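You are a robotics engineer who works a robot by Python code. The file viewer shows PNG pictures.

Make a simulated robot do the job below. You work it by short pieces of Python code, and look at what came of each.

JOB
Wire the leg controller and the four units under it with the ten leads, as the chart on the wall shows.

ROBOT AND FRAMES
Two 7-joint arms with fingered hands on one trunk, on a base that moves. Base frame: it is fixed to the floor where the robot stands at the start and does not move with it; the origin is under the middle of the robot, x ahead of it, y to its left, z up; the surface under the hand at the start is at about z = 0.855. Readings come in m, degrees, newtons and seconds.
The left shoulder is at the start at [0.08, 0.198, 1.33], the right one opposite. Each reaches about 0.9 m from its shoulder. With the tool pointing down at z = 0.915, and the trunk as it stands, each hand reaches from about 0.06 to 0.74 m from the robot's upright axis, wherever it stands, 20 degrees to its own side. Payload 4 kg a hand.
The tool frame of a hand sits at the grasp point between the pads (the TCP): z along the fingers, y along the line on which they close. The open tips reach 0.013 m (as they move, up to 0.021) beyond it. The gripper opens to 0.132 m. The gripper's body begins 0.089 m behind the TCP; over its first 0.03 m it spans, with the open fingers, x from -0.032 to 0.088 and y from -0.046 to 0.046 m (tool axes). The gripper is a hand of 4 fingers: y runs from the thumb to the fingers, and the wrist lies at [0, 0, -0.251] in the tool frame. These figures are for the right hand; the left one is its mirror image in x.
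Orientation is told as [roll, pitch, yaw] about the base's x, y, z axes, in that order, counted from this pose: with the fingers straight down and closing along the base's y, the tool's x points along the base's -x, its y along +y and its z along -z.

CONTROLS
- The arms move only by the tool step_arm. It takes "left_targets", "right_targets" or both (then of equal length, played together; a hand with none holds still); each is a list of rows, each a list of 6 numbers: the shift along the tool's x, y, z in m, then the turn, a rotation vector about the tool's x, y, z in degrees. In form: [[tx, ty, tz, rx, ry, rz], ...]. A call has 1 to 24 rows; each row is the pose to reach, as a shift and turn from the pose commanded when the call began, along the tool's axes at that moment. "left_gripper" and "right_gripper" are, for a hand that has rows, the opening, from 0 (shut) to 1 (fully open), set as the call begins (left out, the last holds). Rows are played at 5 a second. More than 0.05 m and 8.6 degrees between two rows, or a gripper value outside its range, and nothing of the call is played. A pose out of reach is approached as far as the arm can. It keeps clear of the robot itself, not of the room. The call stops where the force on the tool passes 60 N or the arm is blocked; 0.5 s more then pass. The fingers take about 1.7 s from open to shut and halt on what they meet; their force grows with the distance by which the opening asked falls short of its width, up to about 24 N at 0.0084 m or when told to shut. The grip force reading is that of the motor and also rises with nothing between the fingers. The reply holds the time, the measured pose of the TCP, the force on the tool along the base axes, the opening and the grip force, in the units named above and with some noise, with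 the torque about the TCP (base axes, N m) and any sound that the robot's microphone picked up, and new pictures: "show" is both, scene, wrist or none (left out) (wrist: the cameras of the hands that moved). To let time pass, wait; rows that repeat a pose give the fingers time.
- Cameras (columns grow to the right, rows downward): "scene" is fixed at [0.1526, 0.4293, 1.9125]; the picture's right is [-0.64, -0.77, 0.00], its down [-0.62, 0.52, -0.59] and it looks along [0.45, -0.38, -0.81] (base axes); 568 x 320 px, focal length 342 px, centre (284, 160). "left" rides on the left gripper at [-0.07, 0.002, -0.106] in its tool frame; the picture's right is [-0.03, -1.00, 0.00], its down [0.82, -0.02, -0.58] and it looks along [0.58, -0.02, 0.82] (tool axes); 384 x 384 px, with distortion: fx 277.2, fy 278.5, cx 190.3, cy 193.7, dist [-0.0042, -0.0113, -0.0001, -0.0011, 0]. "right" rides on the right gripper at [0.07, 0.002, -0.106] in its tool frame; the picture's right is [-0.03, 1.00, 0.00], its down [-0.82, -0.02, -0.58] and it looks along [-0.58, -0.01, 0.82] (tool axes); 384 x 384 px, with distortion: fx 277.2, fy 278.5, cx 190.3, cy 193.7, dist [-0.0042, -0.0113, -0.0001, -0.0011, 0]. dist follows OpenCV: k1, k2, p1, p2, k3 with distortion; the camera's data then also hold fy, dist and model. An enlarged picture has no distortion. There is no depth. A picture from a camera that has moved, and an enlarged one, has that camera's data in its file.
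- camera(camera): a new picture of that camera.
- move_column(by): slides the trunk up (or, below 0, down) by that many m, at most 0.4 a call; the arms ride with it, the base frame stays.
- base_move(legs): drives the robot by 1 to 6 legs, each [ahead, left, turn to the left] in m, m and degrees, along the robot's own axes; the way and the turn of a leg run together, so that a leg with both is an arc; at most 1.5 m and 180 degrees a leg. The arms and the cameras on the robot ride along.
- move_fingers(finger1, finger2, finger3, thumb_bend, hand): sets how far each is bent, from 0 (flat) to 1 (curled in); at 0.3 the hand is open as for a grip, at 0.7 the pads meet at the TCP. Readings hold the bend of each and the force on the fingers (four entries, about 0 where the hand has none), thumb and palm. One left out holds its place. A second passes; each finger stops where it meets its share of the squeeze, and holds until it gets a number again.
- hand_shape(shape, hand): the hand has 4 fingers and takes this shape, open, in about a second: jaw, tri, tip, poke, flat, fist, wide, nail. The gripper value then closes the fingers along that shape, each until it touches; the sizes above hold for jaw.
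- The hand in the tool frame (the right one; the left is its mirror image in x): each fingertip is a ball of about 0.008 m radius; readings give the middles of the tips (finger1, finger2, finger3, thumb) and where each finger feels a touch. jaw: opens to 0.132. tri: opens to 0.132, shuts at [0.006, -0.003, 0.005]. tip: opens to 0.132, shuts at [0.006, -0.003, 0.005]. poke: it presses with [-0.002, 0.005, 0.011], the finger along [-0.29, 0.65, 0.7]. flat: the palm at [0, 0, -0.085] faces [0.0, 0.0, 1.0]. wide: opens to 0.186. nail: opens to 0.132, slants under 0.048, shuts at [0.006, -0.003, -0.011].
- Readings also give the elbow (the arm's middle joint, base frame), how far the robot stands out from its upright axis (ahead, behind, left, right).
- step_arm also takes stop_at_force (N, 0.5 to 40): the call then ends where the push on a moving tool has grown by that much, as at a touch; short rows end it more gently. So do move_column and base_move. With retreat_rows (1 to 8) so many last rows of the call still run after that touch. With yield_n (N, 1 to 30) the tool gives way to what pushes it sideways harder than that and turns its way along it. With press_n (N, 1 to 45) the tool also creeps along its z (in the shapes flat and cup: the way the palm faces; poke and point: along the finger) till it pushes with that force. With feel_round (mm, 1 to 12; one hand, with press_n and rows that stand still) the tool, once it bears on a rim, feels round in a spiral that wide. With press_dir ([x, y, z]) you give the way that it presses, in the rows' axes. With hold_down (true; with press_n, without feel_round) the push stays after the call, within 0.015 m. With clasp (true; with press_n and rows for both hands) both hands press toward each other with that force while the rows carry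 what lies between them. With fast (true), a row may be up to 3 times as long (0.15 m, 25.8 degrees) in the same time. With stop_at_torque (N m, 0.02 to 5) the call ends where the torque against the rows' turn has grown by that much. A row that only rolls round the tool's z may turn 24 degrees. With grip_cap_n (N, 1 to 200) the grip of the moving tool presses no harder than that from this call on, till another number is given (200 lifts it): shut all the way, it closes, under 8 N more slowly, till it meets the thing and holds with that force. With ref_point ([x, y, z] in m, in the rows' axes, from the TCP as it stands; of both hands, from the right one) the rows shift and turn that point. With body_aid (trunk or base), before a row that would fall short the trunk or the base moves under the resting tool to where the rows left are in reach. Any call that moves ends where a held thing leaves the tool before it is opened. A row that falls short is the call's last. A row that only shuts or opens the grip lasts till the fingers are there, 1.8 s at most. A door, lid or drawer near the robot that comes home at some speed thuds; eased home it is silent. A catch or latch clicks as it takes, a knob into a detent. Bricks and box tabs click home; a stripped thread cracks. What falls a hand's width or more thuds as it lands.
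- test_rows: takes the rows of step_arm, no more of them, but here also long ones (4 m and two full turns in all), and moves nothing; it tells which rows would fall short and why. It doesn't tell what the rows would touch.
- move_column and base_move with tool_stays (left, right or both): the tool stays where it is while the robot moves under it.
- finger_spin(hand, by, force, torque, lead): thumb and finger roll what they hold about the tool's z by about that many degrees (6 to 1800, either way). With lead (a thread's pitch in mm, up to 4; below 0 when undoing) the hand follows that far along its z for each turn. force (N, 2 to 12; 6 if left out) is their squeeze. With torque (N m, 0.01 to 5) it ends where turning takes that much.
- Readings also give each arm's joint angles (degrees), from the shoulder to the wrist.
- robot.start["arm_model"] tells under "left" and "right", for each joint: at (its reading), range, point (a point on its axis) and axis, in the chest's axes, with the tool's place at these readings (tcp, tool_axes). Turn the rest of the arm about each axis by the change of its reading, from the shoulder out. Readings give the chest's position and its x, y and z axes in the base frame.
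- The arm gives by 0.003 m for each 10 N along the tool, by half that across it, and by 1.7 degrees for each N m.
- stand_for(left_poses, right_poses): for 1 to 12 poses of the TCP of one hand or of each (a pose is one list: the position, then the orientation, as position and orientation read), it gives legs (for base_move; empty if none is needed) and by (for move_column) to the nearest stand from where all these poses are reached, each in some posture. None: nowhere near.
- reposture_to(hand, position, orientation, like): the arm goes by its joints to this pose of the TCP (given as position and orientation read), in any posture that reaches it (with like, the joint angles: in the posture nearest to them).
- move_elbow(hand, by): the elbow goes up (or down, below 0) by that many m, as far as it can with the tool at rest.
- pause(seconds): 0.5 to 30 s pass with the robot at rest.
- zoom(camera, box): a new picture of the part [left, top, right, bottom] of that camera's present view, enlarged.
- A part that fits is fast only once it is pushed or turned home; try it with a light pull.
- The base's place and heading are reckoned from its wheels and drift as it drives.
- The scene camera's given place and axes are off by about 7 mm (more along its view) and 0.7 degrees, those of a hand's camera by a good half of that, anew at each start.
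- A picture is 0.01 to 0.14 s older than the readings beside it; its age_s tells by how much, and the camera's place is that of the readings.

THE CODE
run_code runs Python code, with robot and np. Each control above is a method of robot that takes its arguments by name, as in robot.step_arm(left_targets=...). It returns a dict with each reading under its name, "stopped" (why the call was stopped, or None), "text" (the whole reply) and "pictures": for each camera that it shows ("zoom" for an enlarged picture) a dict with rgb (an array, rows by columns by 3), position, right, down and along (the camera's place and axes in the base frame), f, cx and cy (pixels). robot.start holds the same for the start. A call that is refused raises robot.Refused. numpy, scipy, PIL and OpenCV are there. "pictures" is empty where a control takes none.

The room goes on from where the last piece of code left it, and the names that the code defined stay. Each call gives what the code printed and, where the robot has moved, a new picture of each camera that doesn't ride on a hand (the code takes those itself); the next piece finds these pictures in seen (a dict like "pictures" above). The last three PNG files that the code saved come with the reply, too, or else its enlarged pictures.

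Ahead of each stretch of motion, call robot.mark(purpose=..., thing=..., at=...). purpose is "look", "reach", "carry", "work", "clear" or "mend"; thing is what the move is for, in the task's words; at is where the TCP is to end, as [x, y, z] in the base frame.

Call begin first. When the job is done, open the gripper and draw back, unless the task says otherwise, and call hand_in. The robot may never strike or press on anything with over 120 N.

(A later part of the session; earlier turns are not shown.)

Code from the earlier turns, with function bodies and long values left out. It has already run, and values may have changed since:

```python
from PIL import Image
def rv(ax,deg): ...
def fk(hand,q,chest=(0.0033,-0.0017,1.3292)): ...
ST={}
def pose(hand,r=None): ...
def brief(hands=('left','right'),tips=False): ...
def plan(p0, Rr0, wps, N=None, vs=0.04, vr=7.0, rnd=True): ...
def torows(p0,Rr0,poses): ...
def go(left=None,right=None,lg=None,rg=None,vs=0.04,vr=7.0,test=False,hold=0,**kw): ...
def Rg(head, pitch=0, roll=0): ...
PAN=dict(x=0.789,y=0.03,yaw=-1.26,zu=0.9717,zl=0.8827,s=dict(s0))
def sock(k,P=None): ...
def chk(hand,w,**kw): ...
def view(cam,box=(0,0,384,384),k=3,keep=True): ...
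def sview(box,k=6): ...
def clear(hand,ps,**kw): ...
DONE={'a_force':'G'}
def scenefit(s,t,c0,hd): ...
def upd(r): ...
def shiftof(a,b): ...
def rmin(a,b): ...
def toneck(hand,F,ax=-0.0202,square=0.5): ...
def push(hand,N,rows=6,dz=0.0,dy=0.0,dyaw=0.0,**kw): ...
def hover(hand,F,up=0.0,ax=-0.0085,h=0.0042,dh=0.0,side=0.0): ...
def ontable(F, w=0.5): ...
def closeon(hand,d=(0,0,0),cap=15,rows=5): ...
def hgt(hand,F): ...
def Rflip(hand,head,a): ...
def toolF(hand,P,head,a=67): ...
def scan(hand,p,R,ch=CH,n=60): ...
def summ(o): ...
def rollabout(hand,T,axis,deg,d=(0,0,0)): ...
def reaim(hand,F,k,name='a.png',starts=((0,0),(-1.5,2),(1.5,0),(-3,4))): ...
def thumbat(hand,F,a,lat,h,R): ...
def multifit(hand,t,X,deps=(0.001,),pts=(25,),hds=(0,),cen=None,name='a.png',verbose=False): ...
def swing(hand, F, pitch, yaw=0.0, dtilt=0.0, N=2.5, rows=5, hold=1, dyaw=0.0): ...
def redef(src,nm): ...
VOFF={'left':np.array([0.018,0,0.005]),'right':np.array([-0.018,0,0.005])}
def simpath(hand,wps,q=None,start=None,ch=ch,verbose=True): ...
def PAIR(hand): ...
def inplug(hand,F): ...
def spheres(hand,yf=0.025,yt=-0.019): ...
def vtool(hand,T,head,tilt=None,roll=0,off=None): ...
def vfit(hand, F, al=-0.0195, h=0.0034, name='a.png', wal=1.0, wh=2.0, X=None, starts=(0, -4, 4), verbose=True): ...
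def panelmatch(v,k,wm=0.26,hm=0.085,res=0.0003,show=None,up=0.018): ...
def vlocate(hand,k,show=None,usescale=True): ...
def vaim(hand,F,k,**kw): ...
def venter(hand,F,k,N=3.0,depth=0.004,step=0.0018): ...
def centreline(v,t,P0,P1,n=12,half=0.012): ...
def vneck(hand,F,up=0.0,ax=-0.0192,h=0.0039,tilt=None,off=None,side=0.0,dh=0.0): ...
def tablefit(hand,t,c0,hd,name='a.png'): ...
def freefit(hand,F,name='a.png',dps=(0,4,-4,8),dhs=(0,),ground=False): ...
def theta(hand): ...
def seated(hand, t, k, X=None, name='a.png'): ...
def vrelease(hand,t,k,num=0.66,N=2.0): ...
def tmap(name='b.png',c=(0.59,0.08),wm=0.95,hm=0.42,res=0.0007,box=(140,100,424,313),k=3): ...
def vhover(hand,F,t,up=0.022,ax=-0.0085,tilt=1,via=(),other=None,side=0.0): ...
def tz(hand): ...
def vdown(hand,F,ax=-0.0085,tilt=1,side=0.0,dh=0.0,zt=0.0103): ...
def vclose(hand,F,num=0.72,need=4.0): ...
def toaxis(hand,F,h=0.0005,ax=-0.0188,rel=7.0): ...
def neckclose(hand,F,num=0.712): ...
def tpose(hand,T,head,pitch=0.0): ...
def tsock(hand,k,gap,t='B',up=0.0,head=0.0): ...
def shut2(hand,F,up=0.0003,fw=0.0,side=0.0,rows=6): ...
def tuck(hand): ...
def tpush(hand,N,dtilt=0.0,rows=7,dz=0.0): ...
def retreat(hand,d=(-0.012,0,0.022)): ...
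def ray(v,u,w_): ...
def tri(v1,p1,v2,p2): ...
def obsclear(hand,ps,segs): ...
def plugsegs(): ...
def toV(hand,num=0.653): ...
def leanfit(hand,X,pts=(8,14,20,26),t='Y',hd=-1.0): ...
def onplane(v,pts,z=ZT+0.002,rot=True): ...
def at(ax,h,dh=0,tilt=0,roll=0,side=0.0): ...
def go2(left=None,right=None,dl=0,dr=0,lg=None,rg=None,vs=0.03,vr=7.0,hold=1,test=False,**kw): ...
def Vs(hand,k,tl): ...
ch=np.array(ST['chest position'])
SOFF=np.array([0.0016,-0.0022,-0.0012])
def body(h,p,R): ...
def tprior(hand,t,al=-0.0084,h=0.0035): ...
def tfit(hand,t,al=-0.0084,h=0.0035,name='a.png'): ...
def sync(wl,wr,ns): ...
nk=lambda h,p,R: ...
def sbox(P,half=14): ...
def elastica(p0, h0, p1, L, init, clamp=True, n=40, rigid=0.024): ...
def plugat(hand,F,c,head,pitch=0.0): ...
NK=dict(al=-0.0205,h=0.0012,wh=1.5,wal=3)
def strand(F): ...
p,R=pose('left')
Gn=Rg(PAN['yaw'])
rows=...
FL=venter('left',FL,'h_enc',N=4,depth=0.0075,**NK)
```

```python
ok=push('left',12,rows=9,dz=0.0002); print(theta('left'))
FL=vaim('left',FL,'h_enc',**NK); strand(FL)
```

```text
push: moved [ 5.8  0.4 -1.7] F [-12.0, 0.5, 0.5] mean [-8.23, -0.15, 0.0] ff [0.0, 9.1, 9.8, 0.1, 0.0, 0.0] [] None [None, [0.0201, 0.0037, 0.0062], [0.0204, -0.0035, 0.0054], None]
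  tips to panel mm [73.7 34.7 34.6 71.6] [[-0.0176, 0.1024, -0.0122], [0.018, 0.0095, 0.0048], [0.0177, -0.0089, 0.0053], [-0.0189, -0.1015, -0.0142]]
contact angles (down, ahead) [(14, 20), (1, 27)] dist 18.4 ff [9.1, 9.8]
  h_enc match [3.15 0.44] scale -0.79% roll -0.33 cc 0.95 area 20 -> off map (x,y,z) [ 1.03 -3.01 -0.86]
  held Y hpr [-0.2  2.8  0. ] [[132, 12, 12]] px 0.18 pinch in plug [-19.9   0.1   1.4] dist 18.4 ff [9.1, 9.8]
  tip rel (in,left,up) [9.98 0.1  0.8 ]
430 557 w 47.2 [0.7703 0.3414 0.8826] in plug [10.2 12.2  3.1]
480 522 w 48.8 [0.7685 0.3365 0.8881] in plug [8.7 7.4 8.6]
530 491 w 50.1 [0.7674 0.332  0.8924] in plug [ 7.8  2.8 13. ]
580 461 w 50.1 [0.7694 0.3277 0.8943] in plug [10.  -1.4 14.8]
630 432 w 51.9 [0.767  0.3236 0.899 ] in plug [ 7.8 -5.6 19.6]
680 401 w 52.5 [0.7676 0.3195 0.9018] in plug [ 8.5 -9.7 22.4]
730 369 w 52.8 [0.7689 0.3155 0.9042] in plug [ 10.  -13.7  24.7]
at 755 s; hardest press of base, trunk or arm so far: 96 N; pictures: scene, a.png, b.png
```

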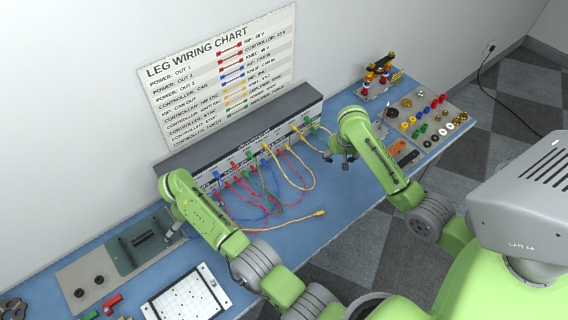

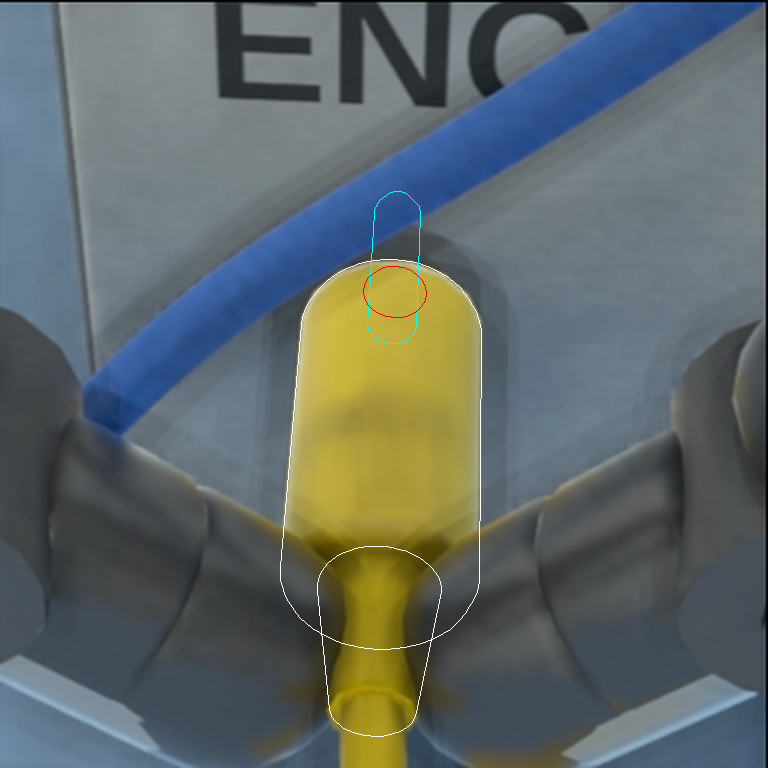

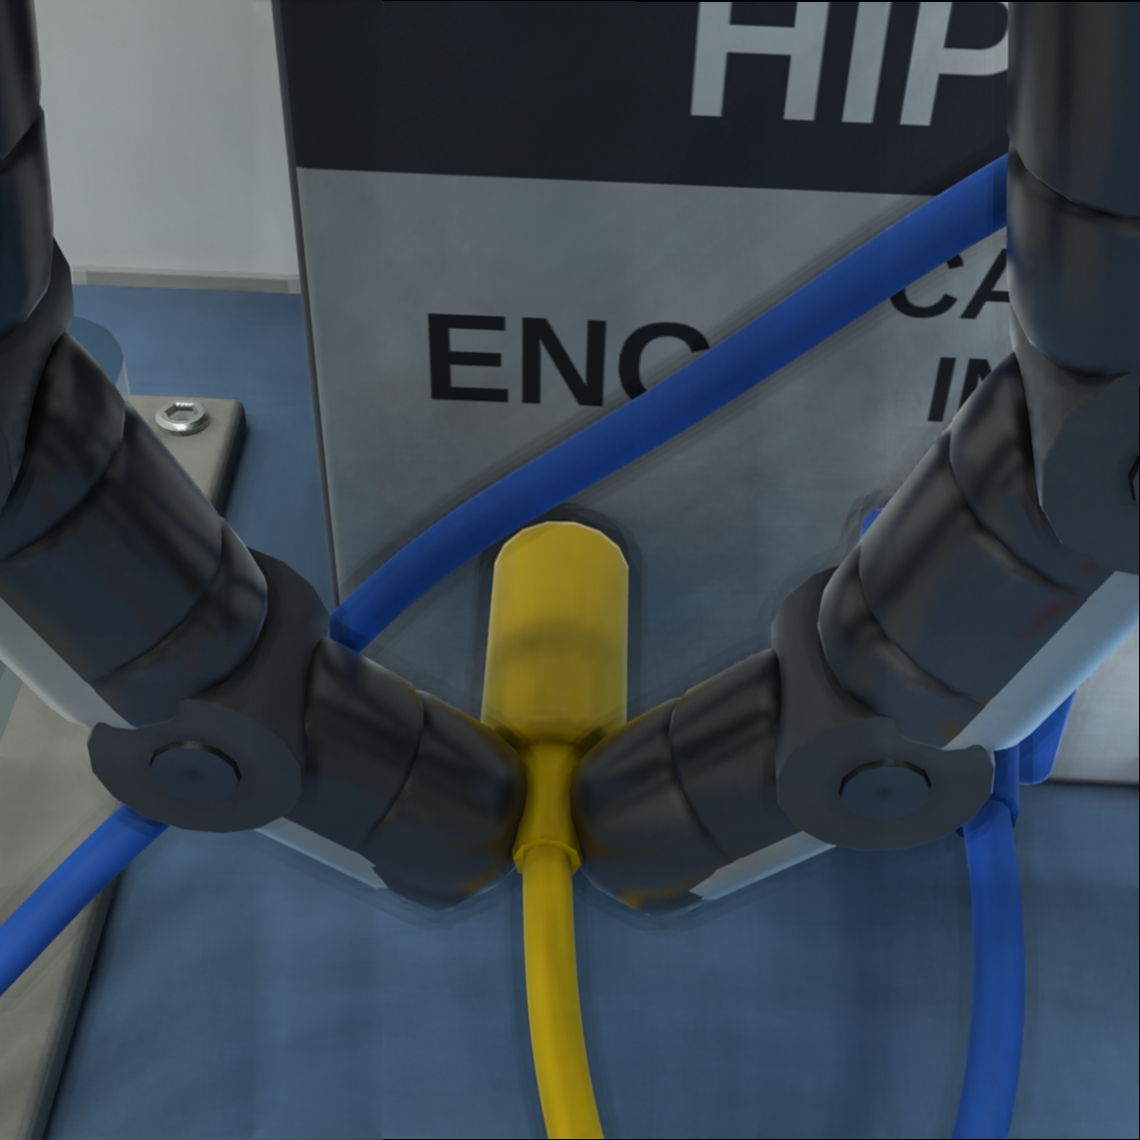

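```python
ok=push('left',17,rows=8,dz=0.0008); print(theta('left'))
FL=vaim('left',FL,'h_enc',**NK)
```

```text
push: moved [5.2 1.1 0.4] F [-16.8, -1.8, 1.1] mean [-12.71, 0.0, 0.81] ff [0.0, 9.1, 9.7, 0.1, 0.0, 0.0] ['heard: snap'] None [None, [0.0209, 0.0054, 0.005], [0.0222, -0.0046, 0.0055], None]
  tips to panel mm [68.6 29.5 29.5 66.5] [[-0.0176, 0.1024, -0.0122], [0.0181, 0.0101, 0.0054], [0.0177, -0.0089, 0.0053], [-0.0189, -0.1015, -0.0142]]
contact angles (down, ahead) [(-5, 31), (3, 46)] dist 19.0 ff [9.1, 9.7]
  h_enc match [2.12 0.41] scale -1.09% roll -0.28 cc 0.95 area 19 -> off map (x,y,z) [ 1.38 -1.98 -1.14]
  held Y hpr [-0.2  2.4  0. ] [[125, 17, 17]] px 0.26 pinch in plug [-18.9   0.2   1. ] dist 19.0 ff [9.1, 9.7]
  tip rel (in,left,up) [13.79  0.12  1.47]
at 757 s; hardest press of base, trunk or arm so far: 96 N; pictures: scene, a.png
```

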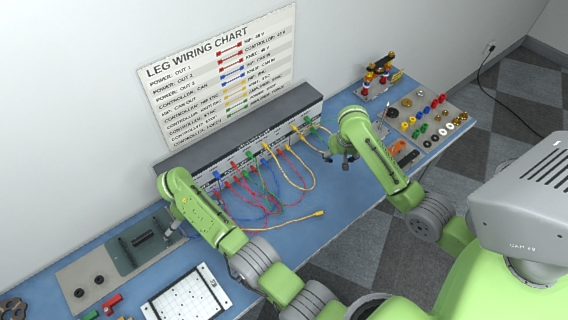

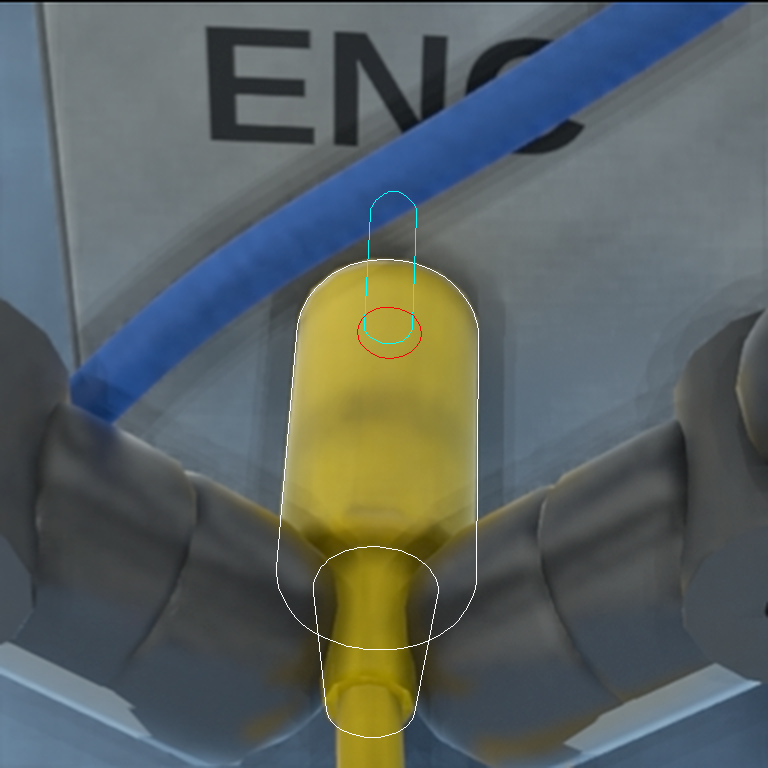

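```python
r_=vrelease('left','Y','h_enc',num=0.672)
print(ST['left_finger forces'])
v=view('left',(0,0,384,384),k=3,keep=False); Image.fromarray(v['rgb']).rotate(180).save('b.png')
s=sview((140,100,424,313),k=6); tmap('c.png',k=6,res=0.0006,wm=0.8,hm=0.48,c=(0.59,0.12))
```

```text
pull: moved mm [-4.2 -1.6  2. ] F [2.6, -0.9, -1.0] mean [-0.61, 0.21, -0.15] [] None
[[0.0184, 0.0128, 0.0056], [0.0181, -0.0129, 0.0053]] [-0.1, -0.4, 0.0] None
  h_enc match [1.95 0.84] scale -0.67% roll -0.16 cc 0.95 area 21 -> off map (x,y,z) [ 0.89 -1.81 -1.16]
  h_enc: in by 14.8 of 14.0 mm [[173, 40, 14]] px 0.51
[0.0, 0.0, 0.0, 0.1, 0.1, 0.0]
at 760 s; hardest press of base, trunk or arm so far: 96 N; pictures: scene, a.png, b.png, c.png
```

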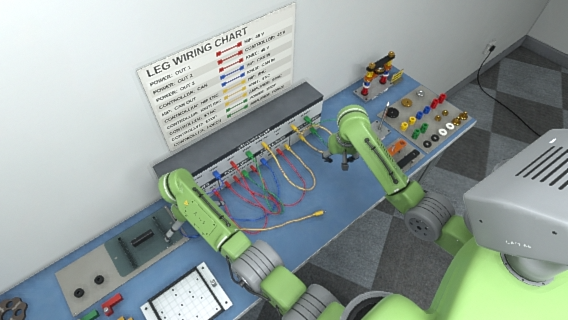

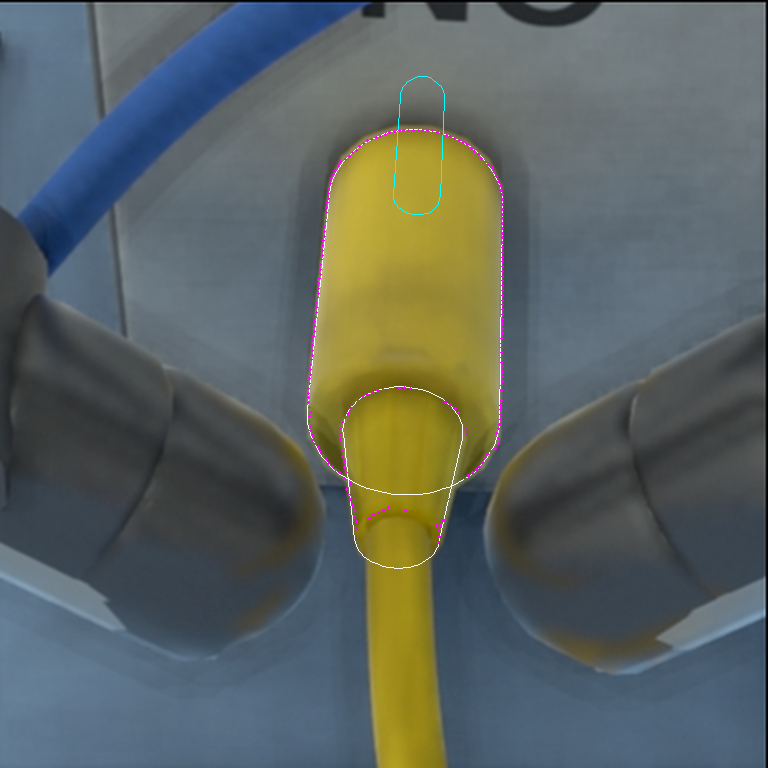

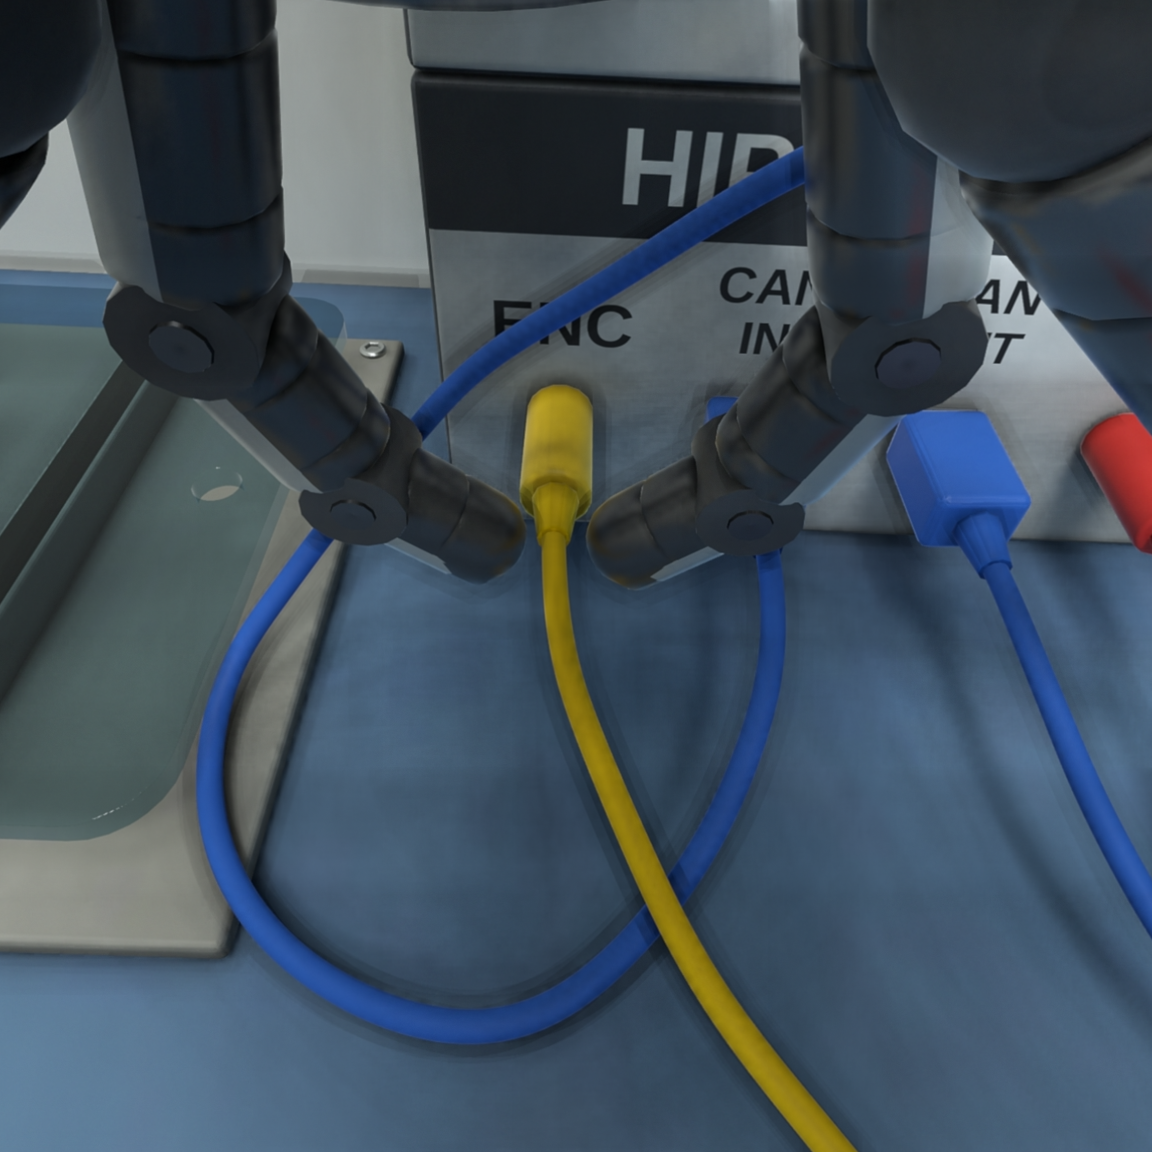

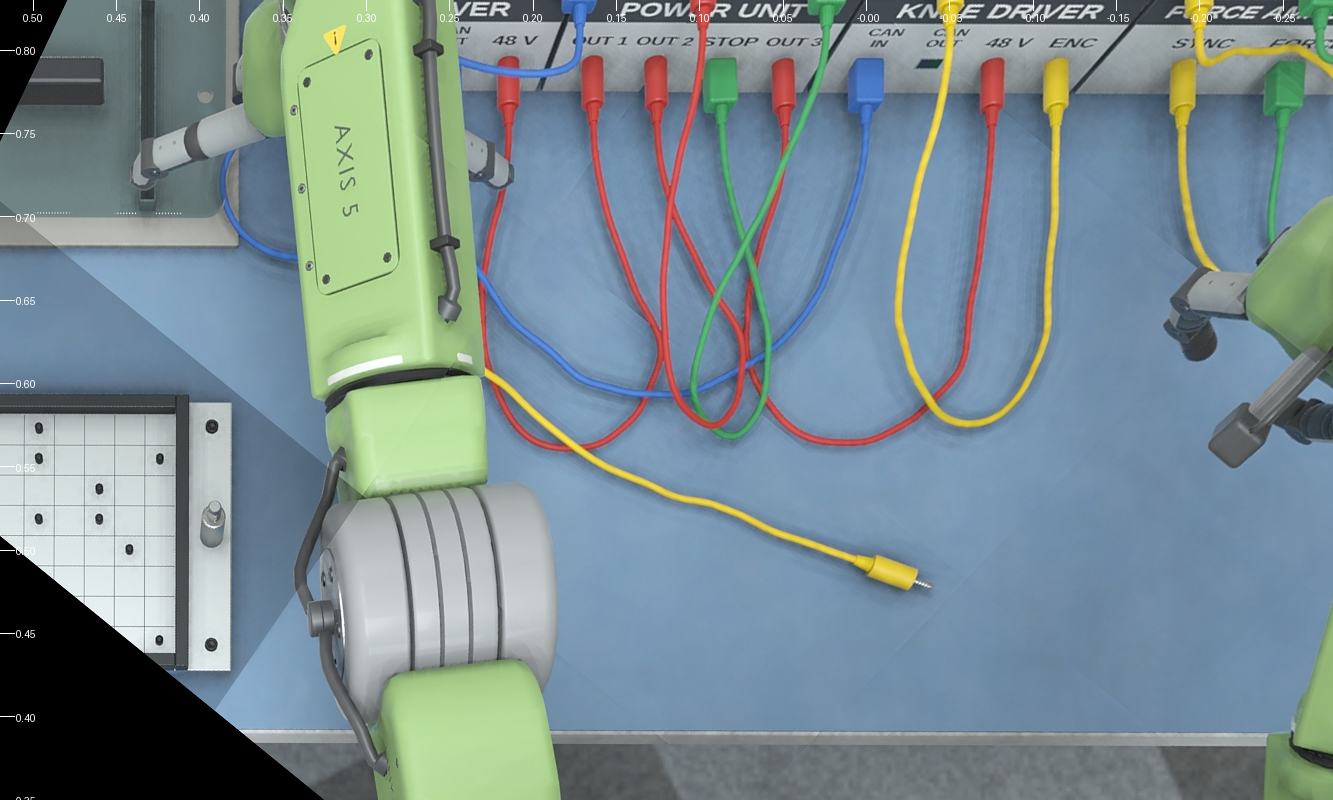

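```python
DONE['h_enc']='Y'
FY2=scenefit(s,'Y',(0.487,-0.016),-110)
for p1 in [(0.566,0.18),(0.567,0.16),(0.57,0.027),(0.57,0.0),(0.568,0.195)]:
    h,P=elastica(np.array([0.738,0.332]),180,np.array(p1),0.428,[180,180,220,300,340]); i=P[:,0].argmin()
    print(p1,'end heading %.0f'%(h-360),'xmin at',P[i].round(3),'ymax',P[:,1].max().round(3))
F0=dict(FY2,c=FY2['c']+[-0.0005,-0.002,0])
p,R=pose('left')
for tl in (2,8):
    wl=[(p+[-0.012,0,0.03],R),(p+[-0.05,-0.005,0.09],R),vtool('left',[0.58,0.17,0.98],-45,tl),vtool('left',[0.50,0.01,0.93],-100,tl),vneck('left',F0,up=0.02,ax=-0.008,tilt=tl,off=VOFF['left'])]
    chk('left',wl); print({k:v for k,v in obsclear('left',plan(p,R,wl,vs=0.005,vr=2),plugsegs()).items() if v[0]<15})
    go(left=wl+[vneck('left',F0,up=0.0,ax=-0.008,tilt=tl,off=VOFF['left'])],test=True)
print(ST['right_elbow'] if 'right_elbow' in ST else [k for k in ST if 'elbow' in k])
```

```text
Y c [ 0.4852 -0.013   0.8565] head/pitch/roll [-109.7    0.     0. ] {} med px 0.17 [165]
(0.566, 0.18) end heading -37 xmin at [0.484 0.289] ymax 0.374
(0.567, 0.16) end heading -39 xmin at [0.486 0.282] ymax 0.364
(0.57, 0.027) end heading -65 xmin at [0.527 0.172] ymax 0.332
(0.57, 0.0) end heading -73 xmin at [0.542 0.138] ymax 0.332
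(0.568, 0.195) end heading -35 xmin at [0.483 0.302] ymax 0.382
left clearance mm {'panel': (16.0, 'box'), 'table': (21.8, 'f2_0')}
{'h_canin': (12.0, 'f2_0'), 'h_canin_n': (8.8, 'f2_0'), 'h_enc': (10.2, 'f3_0'), 'h_enc_n': (3.5, 'f2_0')}
19 rows: every row is in reach
left fingertips at the last pose, as now bent (base frame): [[0.404, 0.061, 0.877], [0.475, -0.004, 0.861], [0.5, -0.012, 0.861], [0.595, -0.007, 0.879]]
left clearance mm {'panel': (16.0, 'box'), 'table': (21.8, 'f2_0')}
{'h_canin': (12.0, 'f2_0'), 'h_canin_n': (8.8, 'f2_0'), 'h_enc': (10.2, 'f3_0'), 'h_enc_n': (3.5, 'f2_0')}
19 rows: every row is in reach
left fingertips at the last pose, as now bent (base frame): [[0.404, 0.062, 0.873], [0.475, -0.004, 0.861], [0.5, -0.012, 0.861], [0.596, -0.005, 0.875]]
[0.2121, -0.1222, 1.1163]
at 760 s; hardest press of base, trunk or arm so far: 96 N; pictures: scene
```

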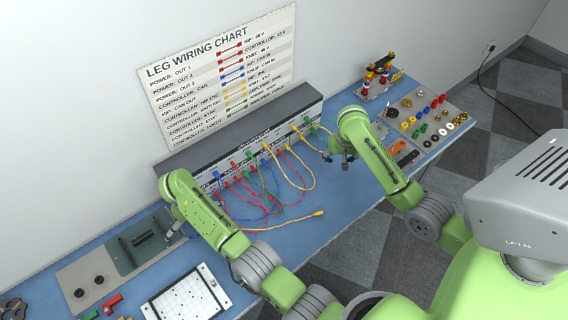

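```python
print({k:robot.start[k] for k in robot.start if k.endswith('_position') or k.endswith('_orientation')})
tl=2
wl=[(p+[-0.012,0,0.03],R),(p+[-0.05,-0.005,0.09],R),vtool('left',[0.58,0.17,0.98],-45,tl),vtool('left',[0.50,0.01,0.93],-100,tl),vneck('left',F0,up=0.02,ax=-0.008,tilt=tl,off=VOFF['left'])]
for T,hd,ti in (([0.50,-0.30,1.08],-25,40),([0.48,-0.32,1.06],-30,35),([0.52,-0.28,1.08],-25,35),([0.46,-0.34,1.08],-25,50)):
    wr=[vtool('right',T,hd,ti)]; print(T,hd,ti); chk('right',wr); PS=go2(left=wl,right=wr,test=True)
```

```text
{'left_position': [0.362, 0.4768, 0.9859], 'left_orientation': [0.2, 0.0, -0.1], 'right_position': [0.546, -0.6045, 0.9855], 'right_orientation': [0.0, 0.1, 0.0]}
[0.5, -0.3, 1.08] -25 40
right clearance mm {}
21 rows: every row is in reach
 min centre distance of the hands 0.287
[0.48, -0.32, 1.06] -30 35
right clearance mm {}
21 rows: every row is in reach
 min centre distance of the hands 0.3
[0.52, -0.28, 1.08] -25 35
right clearance mm {}
21 rows: every row is in reach
 min centre distance of the hands 0.26
[0.46, -0.34, 1.08] -25 50
right clearance mm {}
21 rows: every row is in reach
 min centre distance of the hands 0.34
at 760 s; hardest press of base, trunk or arm so far: 96 N; pictures: scene
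```

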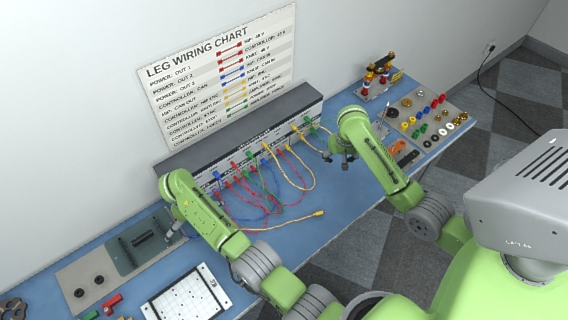

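```python
wr=[vtool('right',[0.48,-0.32,1.06],-30,35)]
w1=[(p+[-0.012,0,0.03],R),(p+[-0.05,-0.005,0.085],R)]
robot.mark(purpose='clear',thing='yellow plug in HIP ENC',at=w1[-1][0].tolist())
go(left=w1,right=wr,rg=0.8,vs=0.025,vr=5)
brief(('left','right'),tips=True); print(ST['right_elbow'])
v=view('left',(0,0,384,384),k=3,keep=False); Image.fromarray(v['rgb']).rotate(180).save('b.png')
```

```text
STOPPED stopped in row 6 (right hand): the arm was blocked (upper arm on the robot's body); the commanded pose is now the measured one
t 761.6 stopped: stopped in row 6 (right hand): the arm was blocked (upper arm on the robot's body); the commanded pose is now the measured one
  left [0.6967 0.3273 0.934 ] [1.9, 7.4, 179.3] F [-0.7, -0.5, -0.3] open 0.1876 grip 0.0 ff [0.1, 0.0, 0.0, 0.0, 0.0, 0.0] q [   7.   30.   43.   36.   48. -126.  -53.]
    tips [[-0.0176, 0.1024, -0.0122], [0.0184, 0.0128, 0.0056], [0.0181, -0.0129, 0.0053], [-0.0189, -0.1015, -0.0142]] [0.02, 0.67, 0.67, 0.0]
  right [ 0.5059 -0.2361  1.0365] [1.0, -27.8, -34.6] F [0.2, 0.5, 0.7] open 0.1044 grip 0.0 ff [0.0, 0.1, 0.1, 0.1, 0.0, 0.0] q [   9.  -42.   94.   79.   38. -132.  -21.]
    tips [[0.0178, 0.0611, 0.0056], [-0.0181, 0.0597, 0.0047], [-0.0177, -0.0611, 0.0051], [0.0181, -0.0599, 0.0053]] [0.38, 0.38, 0.38, 0.39]
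   ["left joints allow a turn about the tool's z of: [130.0, -230.0]", "right joints allow a turn about the tool's z of: [190.0, -170.0]", 'the right upper arm leant on something, up to 133 N', 'hardest press of base, trunk or arm so far: 129 N', 'stops so far: 3', "stopped in row 6 (right hand): the arm was blocked (upper arm on the robot's body); the commanded pose is now the measured one"]
[0.1513, -0.1356, 1.0855]
at 762 s; hardest press of base, trunk or arm so far: 129 N; pictures: scene, b.png
```

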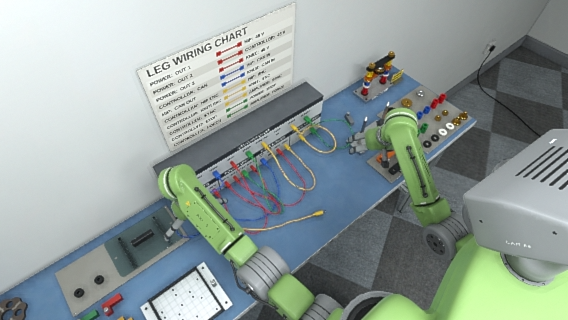

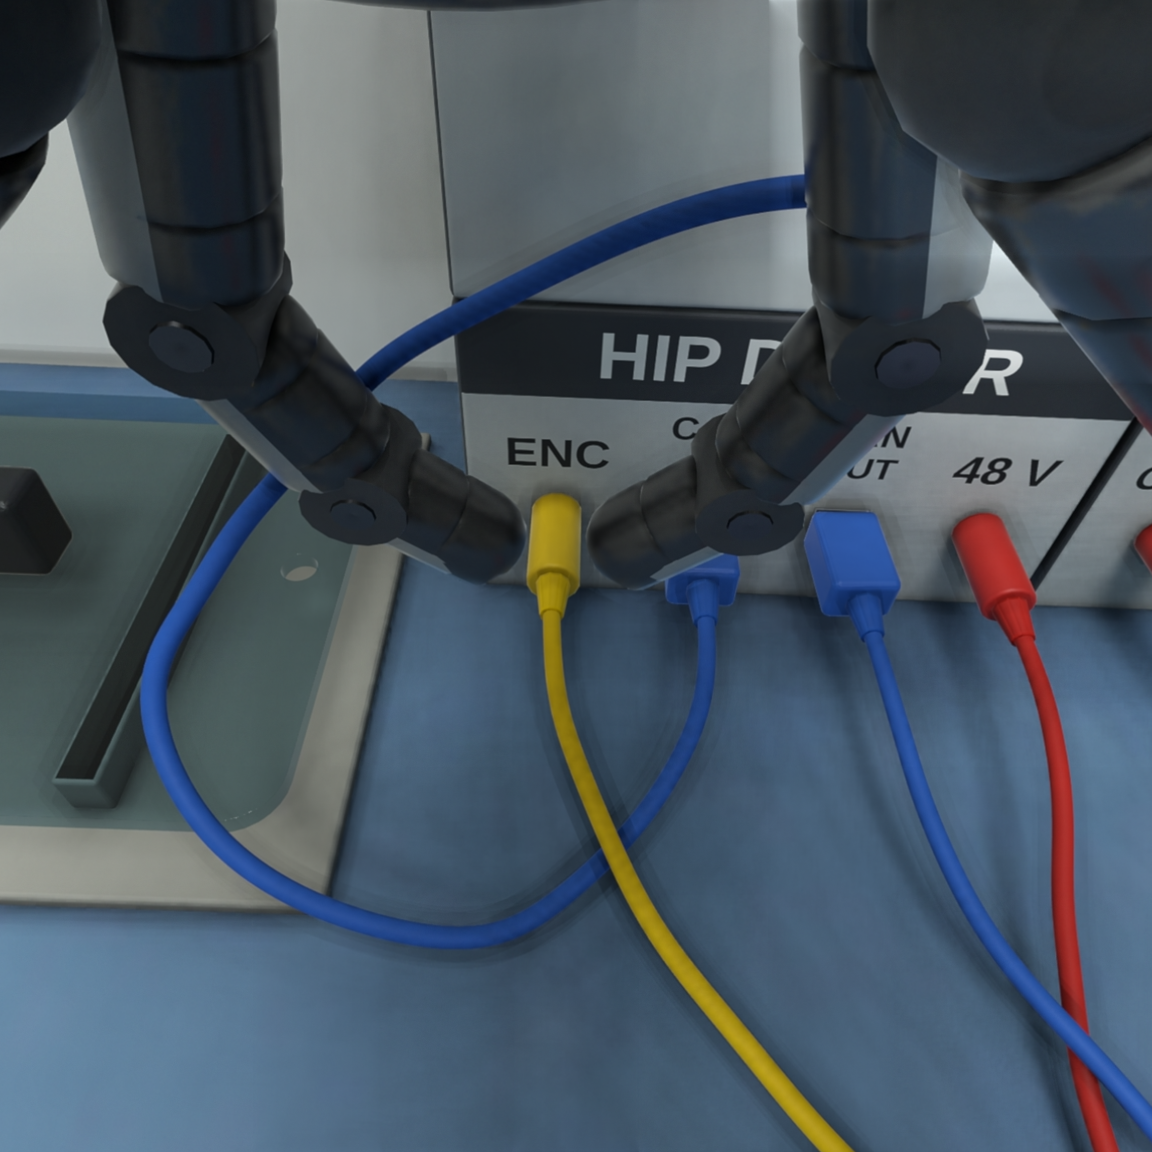

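```python
def rel(hand,q):
    J=fk(hand,np.array(q,float),ch)[2]; sg=1 if hand=='left' else -1
    return [((J[i]-ch)*[1,sg,1]).round(3) for i in (1,2,3)]
for nm,h,q in [('CONTACT','right',[8.7,-41.7,93.5,79.1,37.5,-132.3,-21.2]),('ok','right',[-5,-23,96,48,40,-138,2]),('ok','left',[2,-38,91,53,49,-135,49]),('ok','left',[-13,-31,88,49,49,-136,59]),('ok','left',[-17,-16,73,54,52,-138,3]),('ok','right',[-29,-23,82,61,-1,-94,-28]),('ok','right',[-39,18,59,32,-7,-82,-28])]:
    print(nm,h,rel(h,q))
p,R=pose('left'); tl=2
wl=[('back',(p+[-0.08,-0.01,0.04],R)),('mid',vtool('left',[0.58,0.17,0.98],-45,tl)),('over',vtool('left',[0.50,0.01,0.93],-100,tl)),('down',vneck('left',F0,up=0.0,ax=-0.008,tilt=tl,off=VOFF['left'])),('c1',vtool('left',[0.49,0.09,0.875],-75,tl)),('prop',vtool('left',[0.56,0.2,0.865],-35,tl)),('up',vtool('left',[0.6,0.24,0.96],-15,8)),('sock',vtool('left',sock('c_hipenc')+SOFF+[-0.03,0,0],0,8))]
q=np.array(ST['left_joint angles']); cur=pose('left')
for nm,w in wl:
    q=simpath('left',[(nm,w)],q=q,start=cur,ch=ch); cur=w; print('       rel',rel('left',q))
```

```text
CONTACT right [array([0.077, 0.197, 0.001]), array([-0.033,  0.18 , -0.125]), array([ 0.119,  0.203, -0.2  ])]
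ok right [array([0.077, 0.197, 0.001]), array([ 0.012,  0.202, -0.154]), array([ 0.182,  0.188, -0.169])]
ok left [array([0.077, 0.199, 0.   ]), array([-0.026,  0.195, -0.132]), array([ 0.13 ,  0.2  , -0.204])]
ok left [array([0.077, 0.198, 0.   ]), array([-0.007,  0.218, -0.144]), array([ 0.149,  0.182, -0.205])]
ok left [array([0.077, 0.198, 0.   ]), array([ 0.033,  0.212, -0.161]), array([ 0.187,  0.165, -0.222])]
ok right [array([0.077, 0.197, 0.001]), array([ 0.02 ,  0.229, -0.154]), array([ 0.162,  0.15 , -0.21 ])]
ok right [array([0.077, 0.197, 0.001]), array([ 0.118,  0.164, -0.159]), array([ 0.251,  0.056, -0.162])]
  back       [   7.    7.   69.   42.   60. -143.  -40.] err 0.0 maxstep 6 elbow [0.3  0.29 1.11]
       rel [array([0.077, 0.199, 0.   ]), array([ 0.098,  0.201, -0.166]), array([ 0.269,  0.222, -0.172])]
  mid        [ -10.    1.   78.   39.   71. -159.  -55.] err 0.0 maxstep 2 elbow [0.28 0.24 1.12]
       rel [array([0.077, 0.198, 0.   ]), array([ 0.079,  0.198, -0.168]), array([ 0.248,  0.169, -0.164])]
  over       [ -30.    2.   61.   55.   74. -162.  -87.] err 0.0 maxstep 3 elbow [0.26 0.18 1.07]
       rel [array([0.077, 0.198, 0.   ]), array([ 0.083,  0.195, -0.168]), array([ 0.226,  0.112, -0.212])]
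  down       [ -33.    7.   40.   66.   62. -148. -106.] err 0.0 maxstep 6 elbow [0.25 0.18 1.03]
       rel [array([0.077, 0.198, 0.   ]), array([ 0.094,  0.188, -0.167]), array([ 0.217,  0.109, -0.256])]
  c1         [ -22.  -11.   57.   70.   66. -153.  -78.] err 0.0 maxstep 4 elbow [0.21 0.22 1.03]
       rel [array([0.077, 0.198, 0.   ]), array([ 0.047,  0.211, -0.165]), array([ 0.182,  0.156, -0.255])]
  prop       [  -7.   -5.   54.   63.   58. -144.  -61.] err 0.0 maxstep 2 elbow [0.24 0.25 1.04]
       rel [array([0.077, 0.198, 0.   ]), array([ 0.063,  0.2  , -0.167]), array([ 0.213,  0.182, -0.249])]
  up         [  -2.   -3.   69.   55.   64. -150.  -41.] err 0.0 maxstep 4 elbow [0.27 0.26 1.08]
       rel [array([0.077, 0.198, 0.   ]), array([ 0.069,  0.199, -0.168]), array([ 0.238,  0.194, -0.202])]
  sock       [  -0.   43.   33.   34.   44. -126.  -45.] err 0.0 maxstep 7 elbow [0.39 0.27 1.16]
       rel [array([0.077, 0.199, 0.   ]), array([ 0.191,  0.198, -0.123]), array([ 0.363,  0.197, -0.13 ])]
at 762 s; hardest press of base, trunk or arm so far: 129 N; pictures: none, as the robot has not moved
```

```python
pr,Rr=pose('right')
for d in ([0.03,0.0,-0.005],[0.05,0.01,-0.01],[0.05,0.03,-0.015]):
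    q=simpath('right',[('fw',(pr+d,Rr))],ch=ch); print('      ',rel('right',q),clear('right',[(pr+d,Rr)]))
print(robot.test_rows(right_targets=torows(pr,Rr,[(pr+[0.05,0.02,-0.012],Rr)]))['text'])
```

```text
fw         [   8.  -32.   91.   71.   36. -130.  -21.] err 0.0 maxstep 6 elbow [ 0.18 -0.14  1.09]
       [array([0.077, 0.197, 0.001]), array([-0.011,  0.185, -0.142]), array([ 0.15 ,  0.207, -0.198])] {}
  fw         [   6.  -27.   89.   67.   34. -129.  -21.] err 0.0 maxstep 6 elbow [ 0.2  -0.14  1.09]
       [array([0.077, 0.197, 0.001]), array([ 0.001,  0.189, -0.149]), array([ 0.165,  0.206, -0.197])] {}
  fw         [   3.  -28.   89.   67.   32. -129.  -18.] err 0.0 maxstep 4 elbow [ 0.19 -0.13  1.09]
       [array([0.077, 0.197, 0.001]), array([-0.002,  0.193, -0.148]), array([ 0.162,  0.2  , -0.199])] {}
every row is in reach
right fingertips at the last pose, as now bent (base frame): [[0.578, -0.159, 1.012], [0.604, -0.177, 1.028], [0.536, -0.278, 1.026], [0.51, -0.259, 1.009]]
at 762 s; hardest press of base, trunk or arm so far: 129 N; pictures: scene
```

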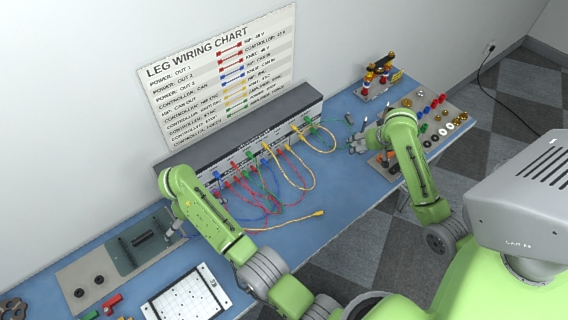

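```python
p,R=pose('left'); w1=[(p+[-0.04,-0.003,0.016],R),(p+[-0.095,-0.02,0.03],rv([0,0,1],-8)@R)]
robot.mark(purpose='mend',thing='right upper arm off the trunk',at=(pr+[0.05,0.02,-0.012]).tolist())
go(left=w1,right=[(pr+[0.05,0.02,-0.012],Rr)],vs=0.014,vr=5)
brief(('left','right')); print(ST['right_elbow'],rel('right',ST['right_joint angles']),rel('left',ST['left_joint angles']))
v=view('left',(0,0,384,384),k=3,keep=False); Image.fromarray(v['rgb']).rotate(180).save('b.png')
s=sview((140,100,424,313),k=6); Image.fromarray(s['rgb']).resize((1136,852)).save('a.png')
```

```text
t 763.7 stopped: None
  left [0.6008 0.3093 0.9645] [1.9, 7.6, 171.6] F [0.2, -0.2, 0.1] open 0.1876 grip 0.2 ff [0.0, 0.1, 0.1, 0.0, 0.1, 0.0] q [   7.    1.   71.   46.   62. -145.  -46.]
  right [ 0.5537 -0.2189  1.0232] [1.0, -27.7, -34.7] F [0.3, 0.2, 0.1] open 0.1044 grip 0.0 ff [0.1, 0.1, 0.0, 0.0, 0.0, 0.0] q [   4.  -30.   90.   68.   33. -128.  -20.]
   ["left joints allow a turn about the tool's z of: [140.0, -230.0]", "right joints allow a turn about the tool's z of: [190.0, -170.0]", 'the right upper arm leant on something, up to 40 N', 'hardest press of base, trunk or arm so far: 129 N', 'stops so far: 3']
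[0.1899, -0.1381, 1.0913] [array([0.077, 0.197, 0.001]), array([-0.005,  0.19 , -0.146]), array([ 0.158,  0.203, -0.198])] [array([0.077, 0.199, 0.   ]), array([ 0.08 ,  0.199, -0.168]), array([ 0.25 ,  0.219, -0.184])]
at 764 s; hardest press of base, trunk or arm so far: 129 N; pictures: scene, b.png, a.png
```

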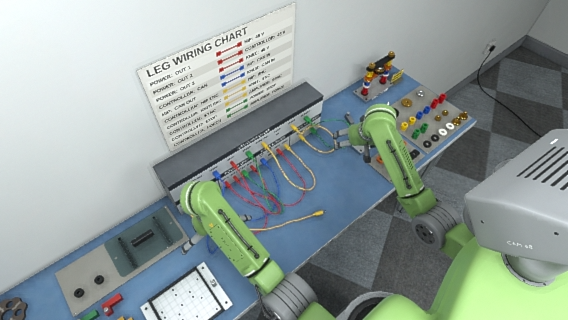

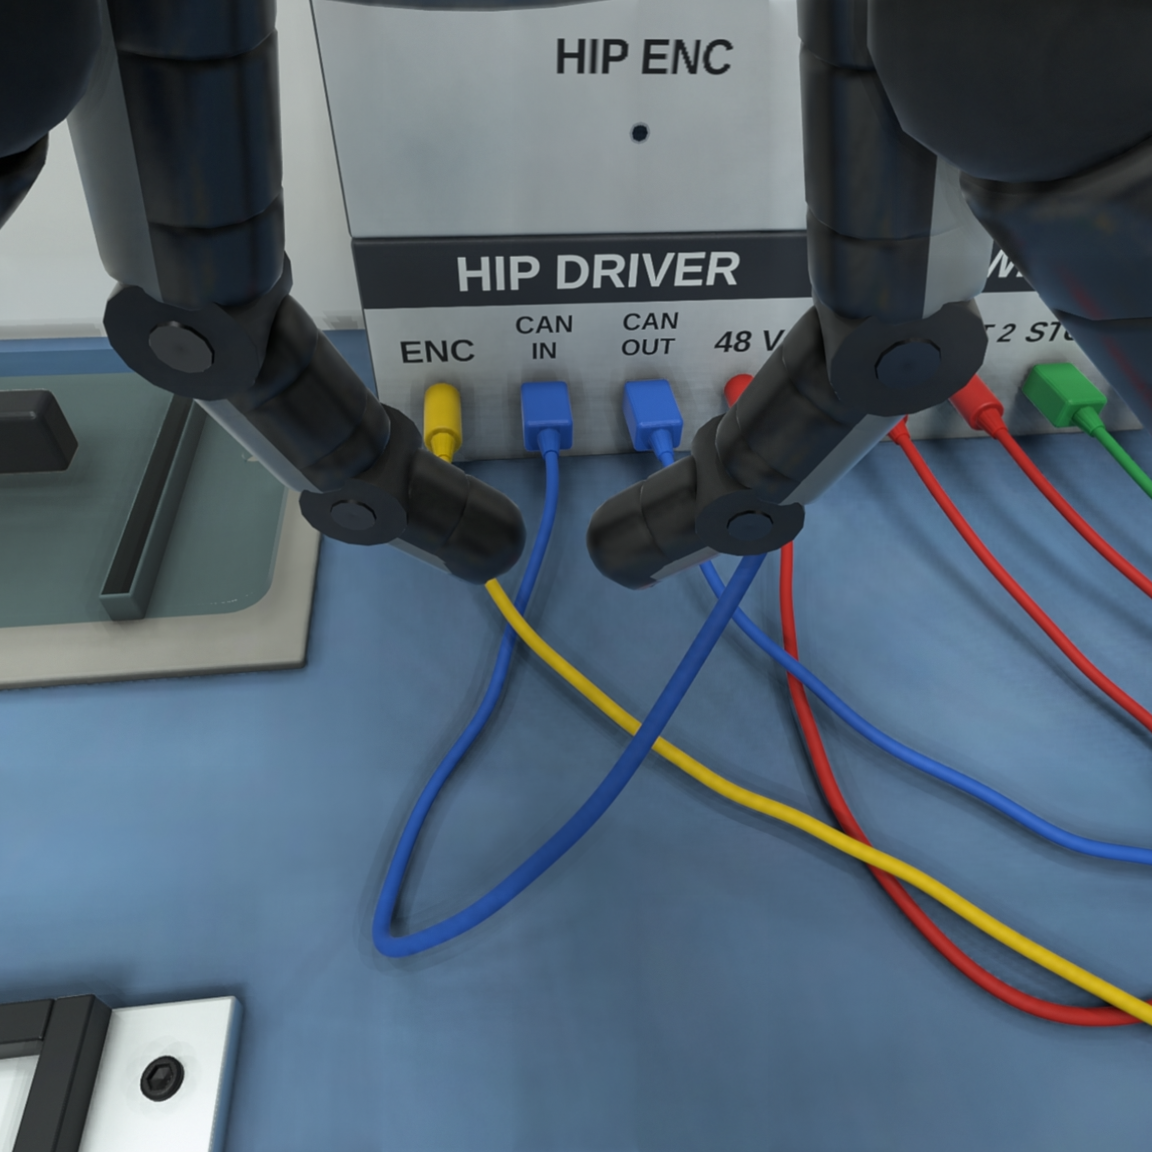

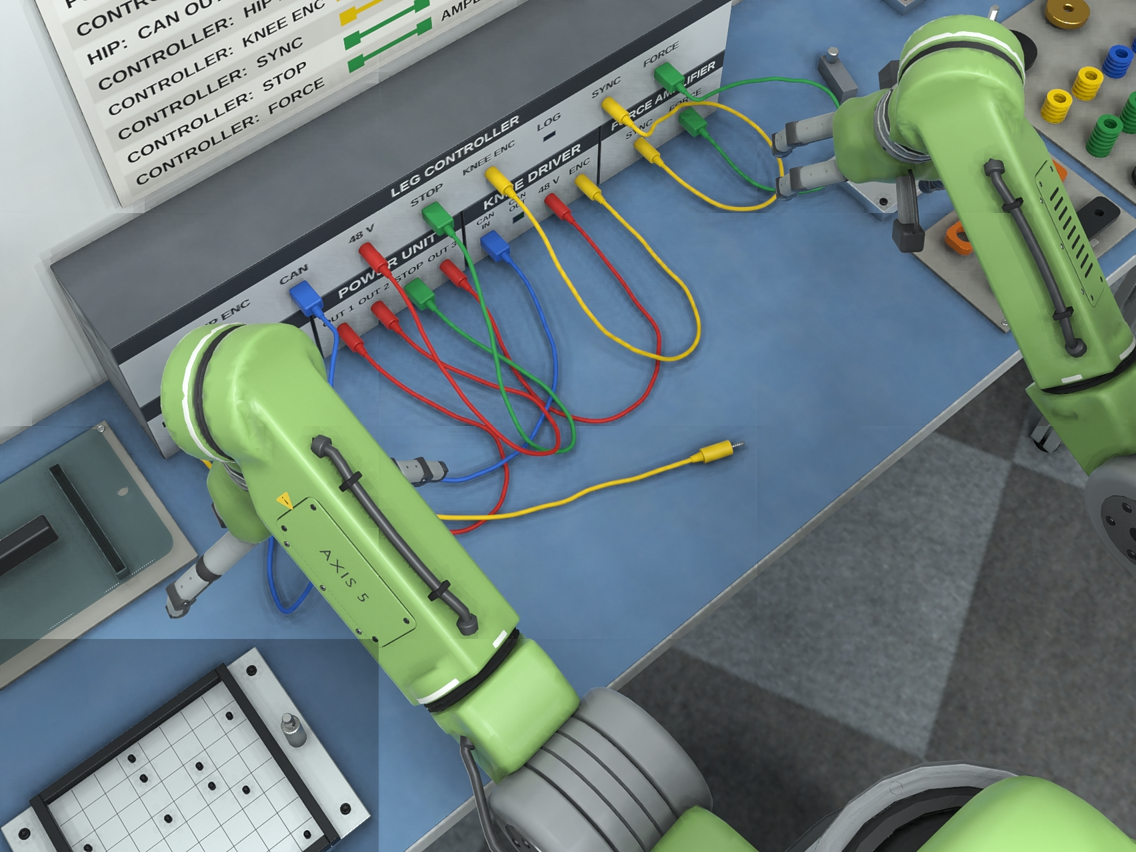

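```python
FY2=scenefit(s,'Y',(0.485,-0.013),-110); F0=dict(FY2,c=FY2['c']+[-0.0005,-0.002,0]); tl=2
wl=[vtool('left',[0.565,0.16,0.975],-50,4),vtool('left',[0.50,0.015,0.925],-100,tl),vneck('left',F0,up=0.02,ax=-0.008,tilt=tl,off=VOFF['left'])]
robot.mark(purpose='reach',thing='yellow plug for CONTROLLER HIP ENC',at=wl[-1][0].tolist())
upd(robot.move_fingers(finger2=0.655,finger3=0.655,hand='left')); print([l for l in ST['text'].split('\n') if 'leant' in l],ST['left_fingertips'][1:3])
go(left=wl,test=True)
if not [l for l in ST['text'].split('\n') if 'leant' in l]:
    go(left=wl,vs=0.022,vr=5,hold=1); brief(('left',),tips=True); print(rel('left',ST['left_joint angles']))
    FL=tablefit('left','Y',F0['c'],F0['ang'][0])
```

```text
Y c [ 0.4853 -0.013   0.8565] head/pitch/roll [-109.6    0.     0. ] {} med px 0.19 [165]
[] [[0.0179, 0.0166, 0.0054], [0.0179, -0.016, 0.0052]]
15 rows: every row is in reach
left fingertips at the last pose, as now bent (base frame): [[0.402, 0.063, 0.896], [0.471, -0.001, 0.88], [0.501, -0.012, 0.88], [0.594, -0.005, 0.898]]
t 769.7 stopped: None
  left [0.4921 0.0101 0.8838] [0.3, 1.9, 70.2] F [-0.6, -0.1, 0.3] open 0.1876 grip 0.1 ff [0.0, 0.0, 0.1, 0.0, 0.0, 0.1] q [ -33.    2.   52.   59.   61. -147. -107.]
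    tips [[-0.0176, 0.1024, -0.0122], [0.0179, 0.0166, 0.0054], [0.0179, -0.016, 0.0052], [-0.0189, -0.1015, -0.0142]] [0.02, 0.65, 0.65, 0.0]
   ["left joints allow a turn about the tool's z of: [80.0, -300.0]", 'hardest press of base, trunk or arm so far: 129 N', 'stops so far: 3']
[array([0.077, 0.198, 0.   ]), array([ 0.081,  0.196, -0.168]), array([ 0.213,  0.111, -0.238])]
Y [ 0.4854 -0.0154  0.8566] head -109.8 [[173, 52, 17]] px 0.39 tips [[-8.2, -19.0, 22.5], [-8.2, 13.6, 22.5]]
at 770 s; hardest press of base, trunk or arm so far: 129 N; pictures: scene, a.png
```

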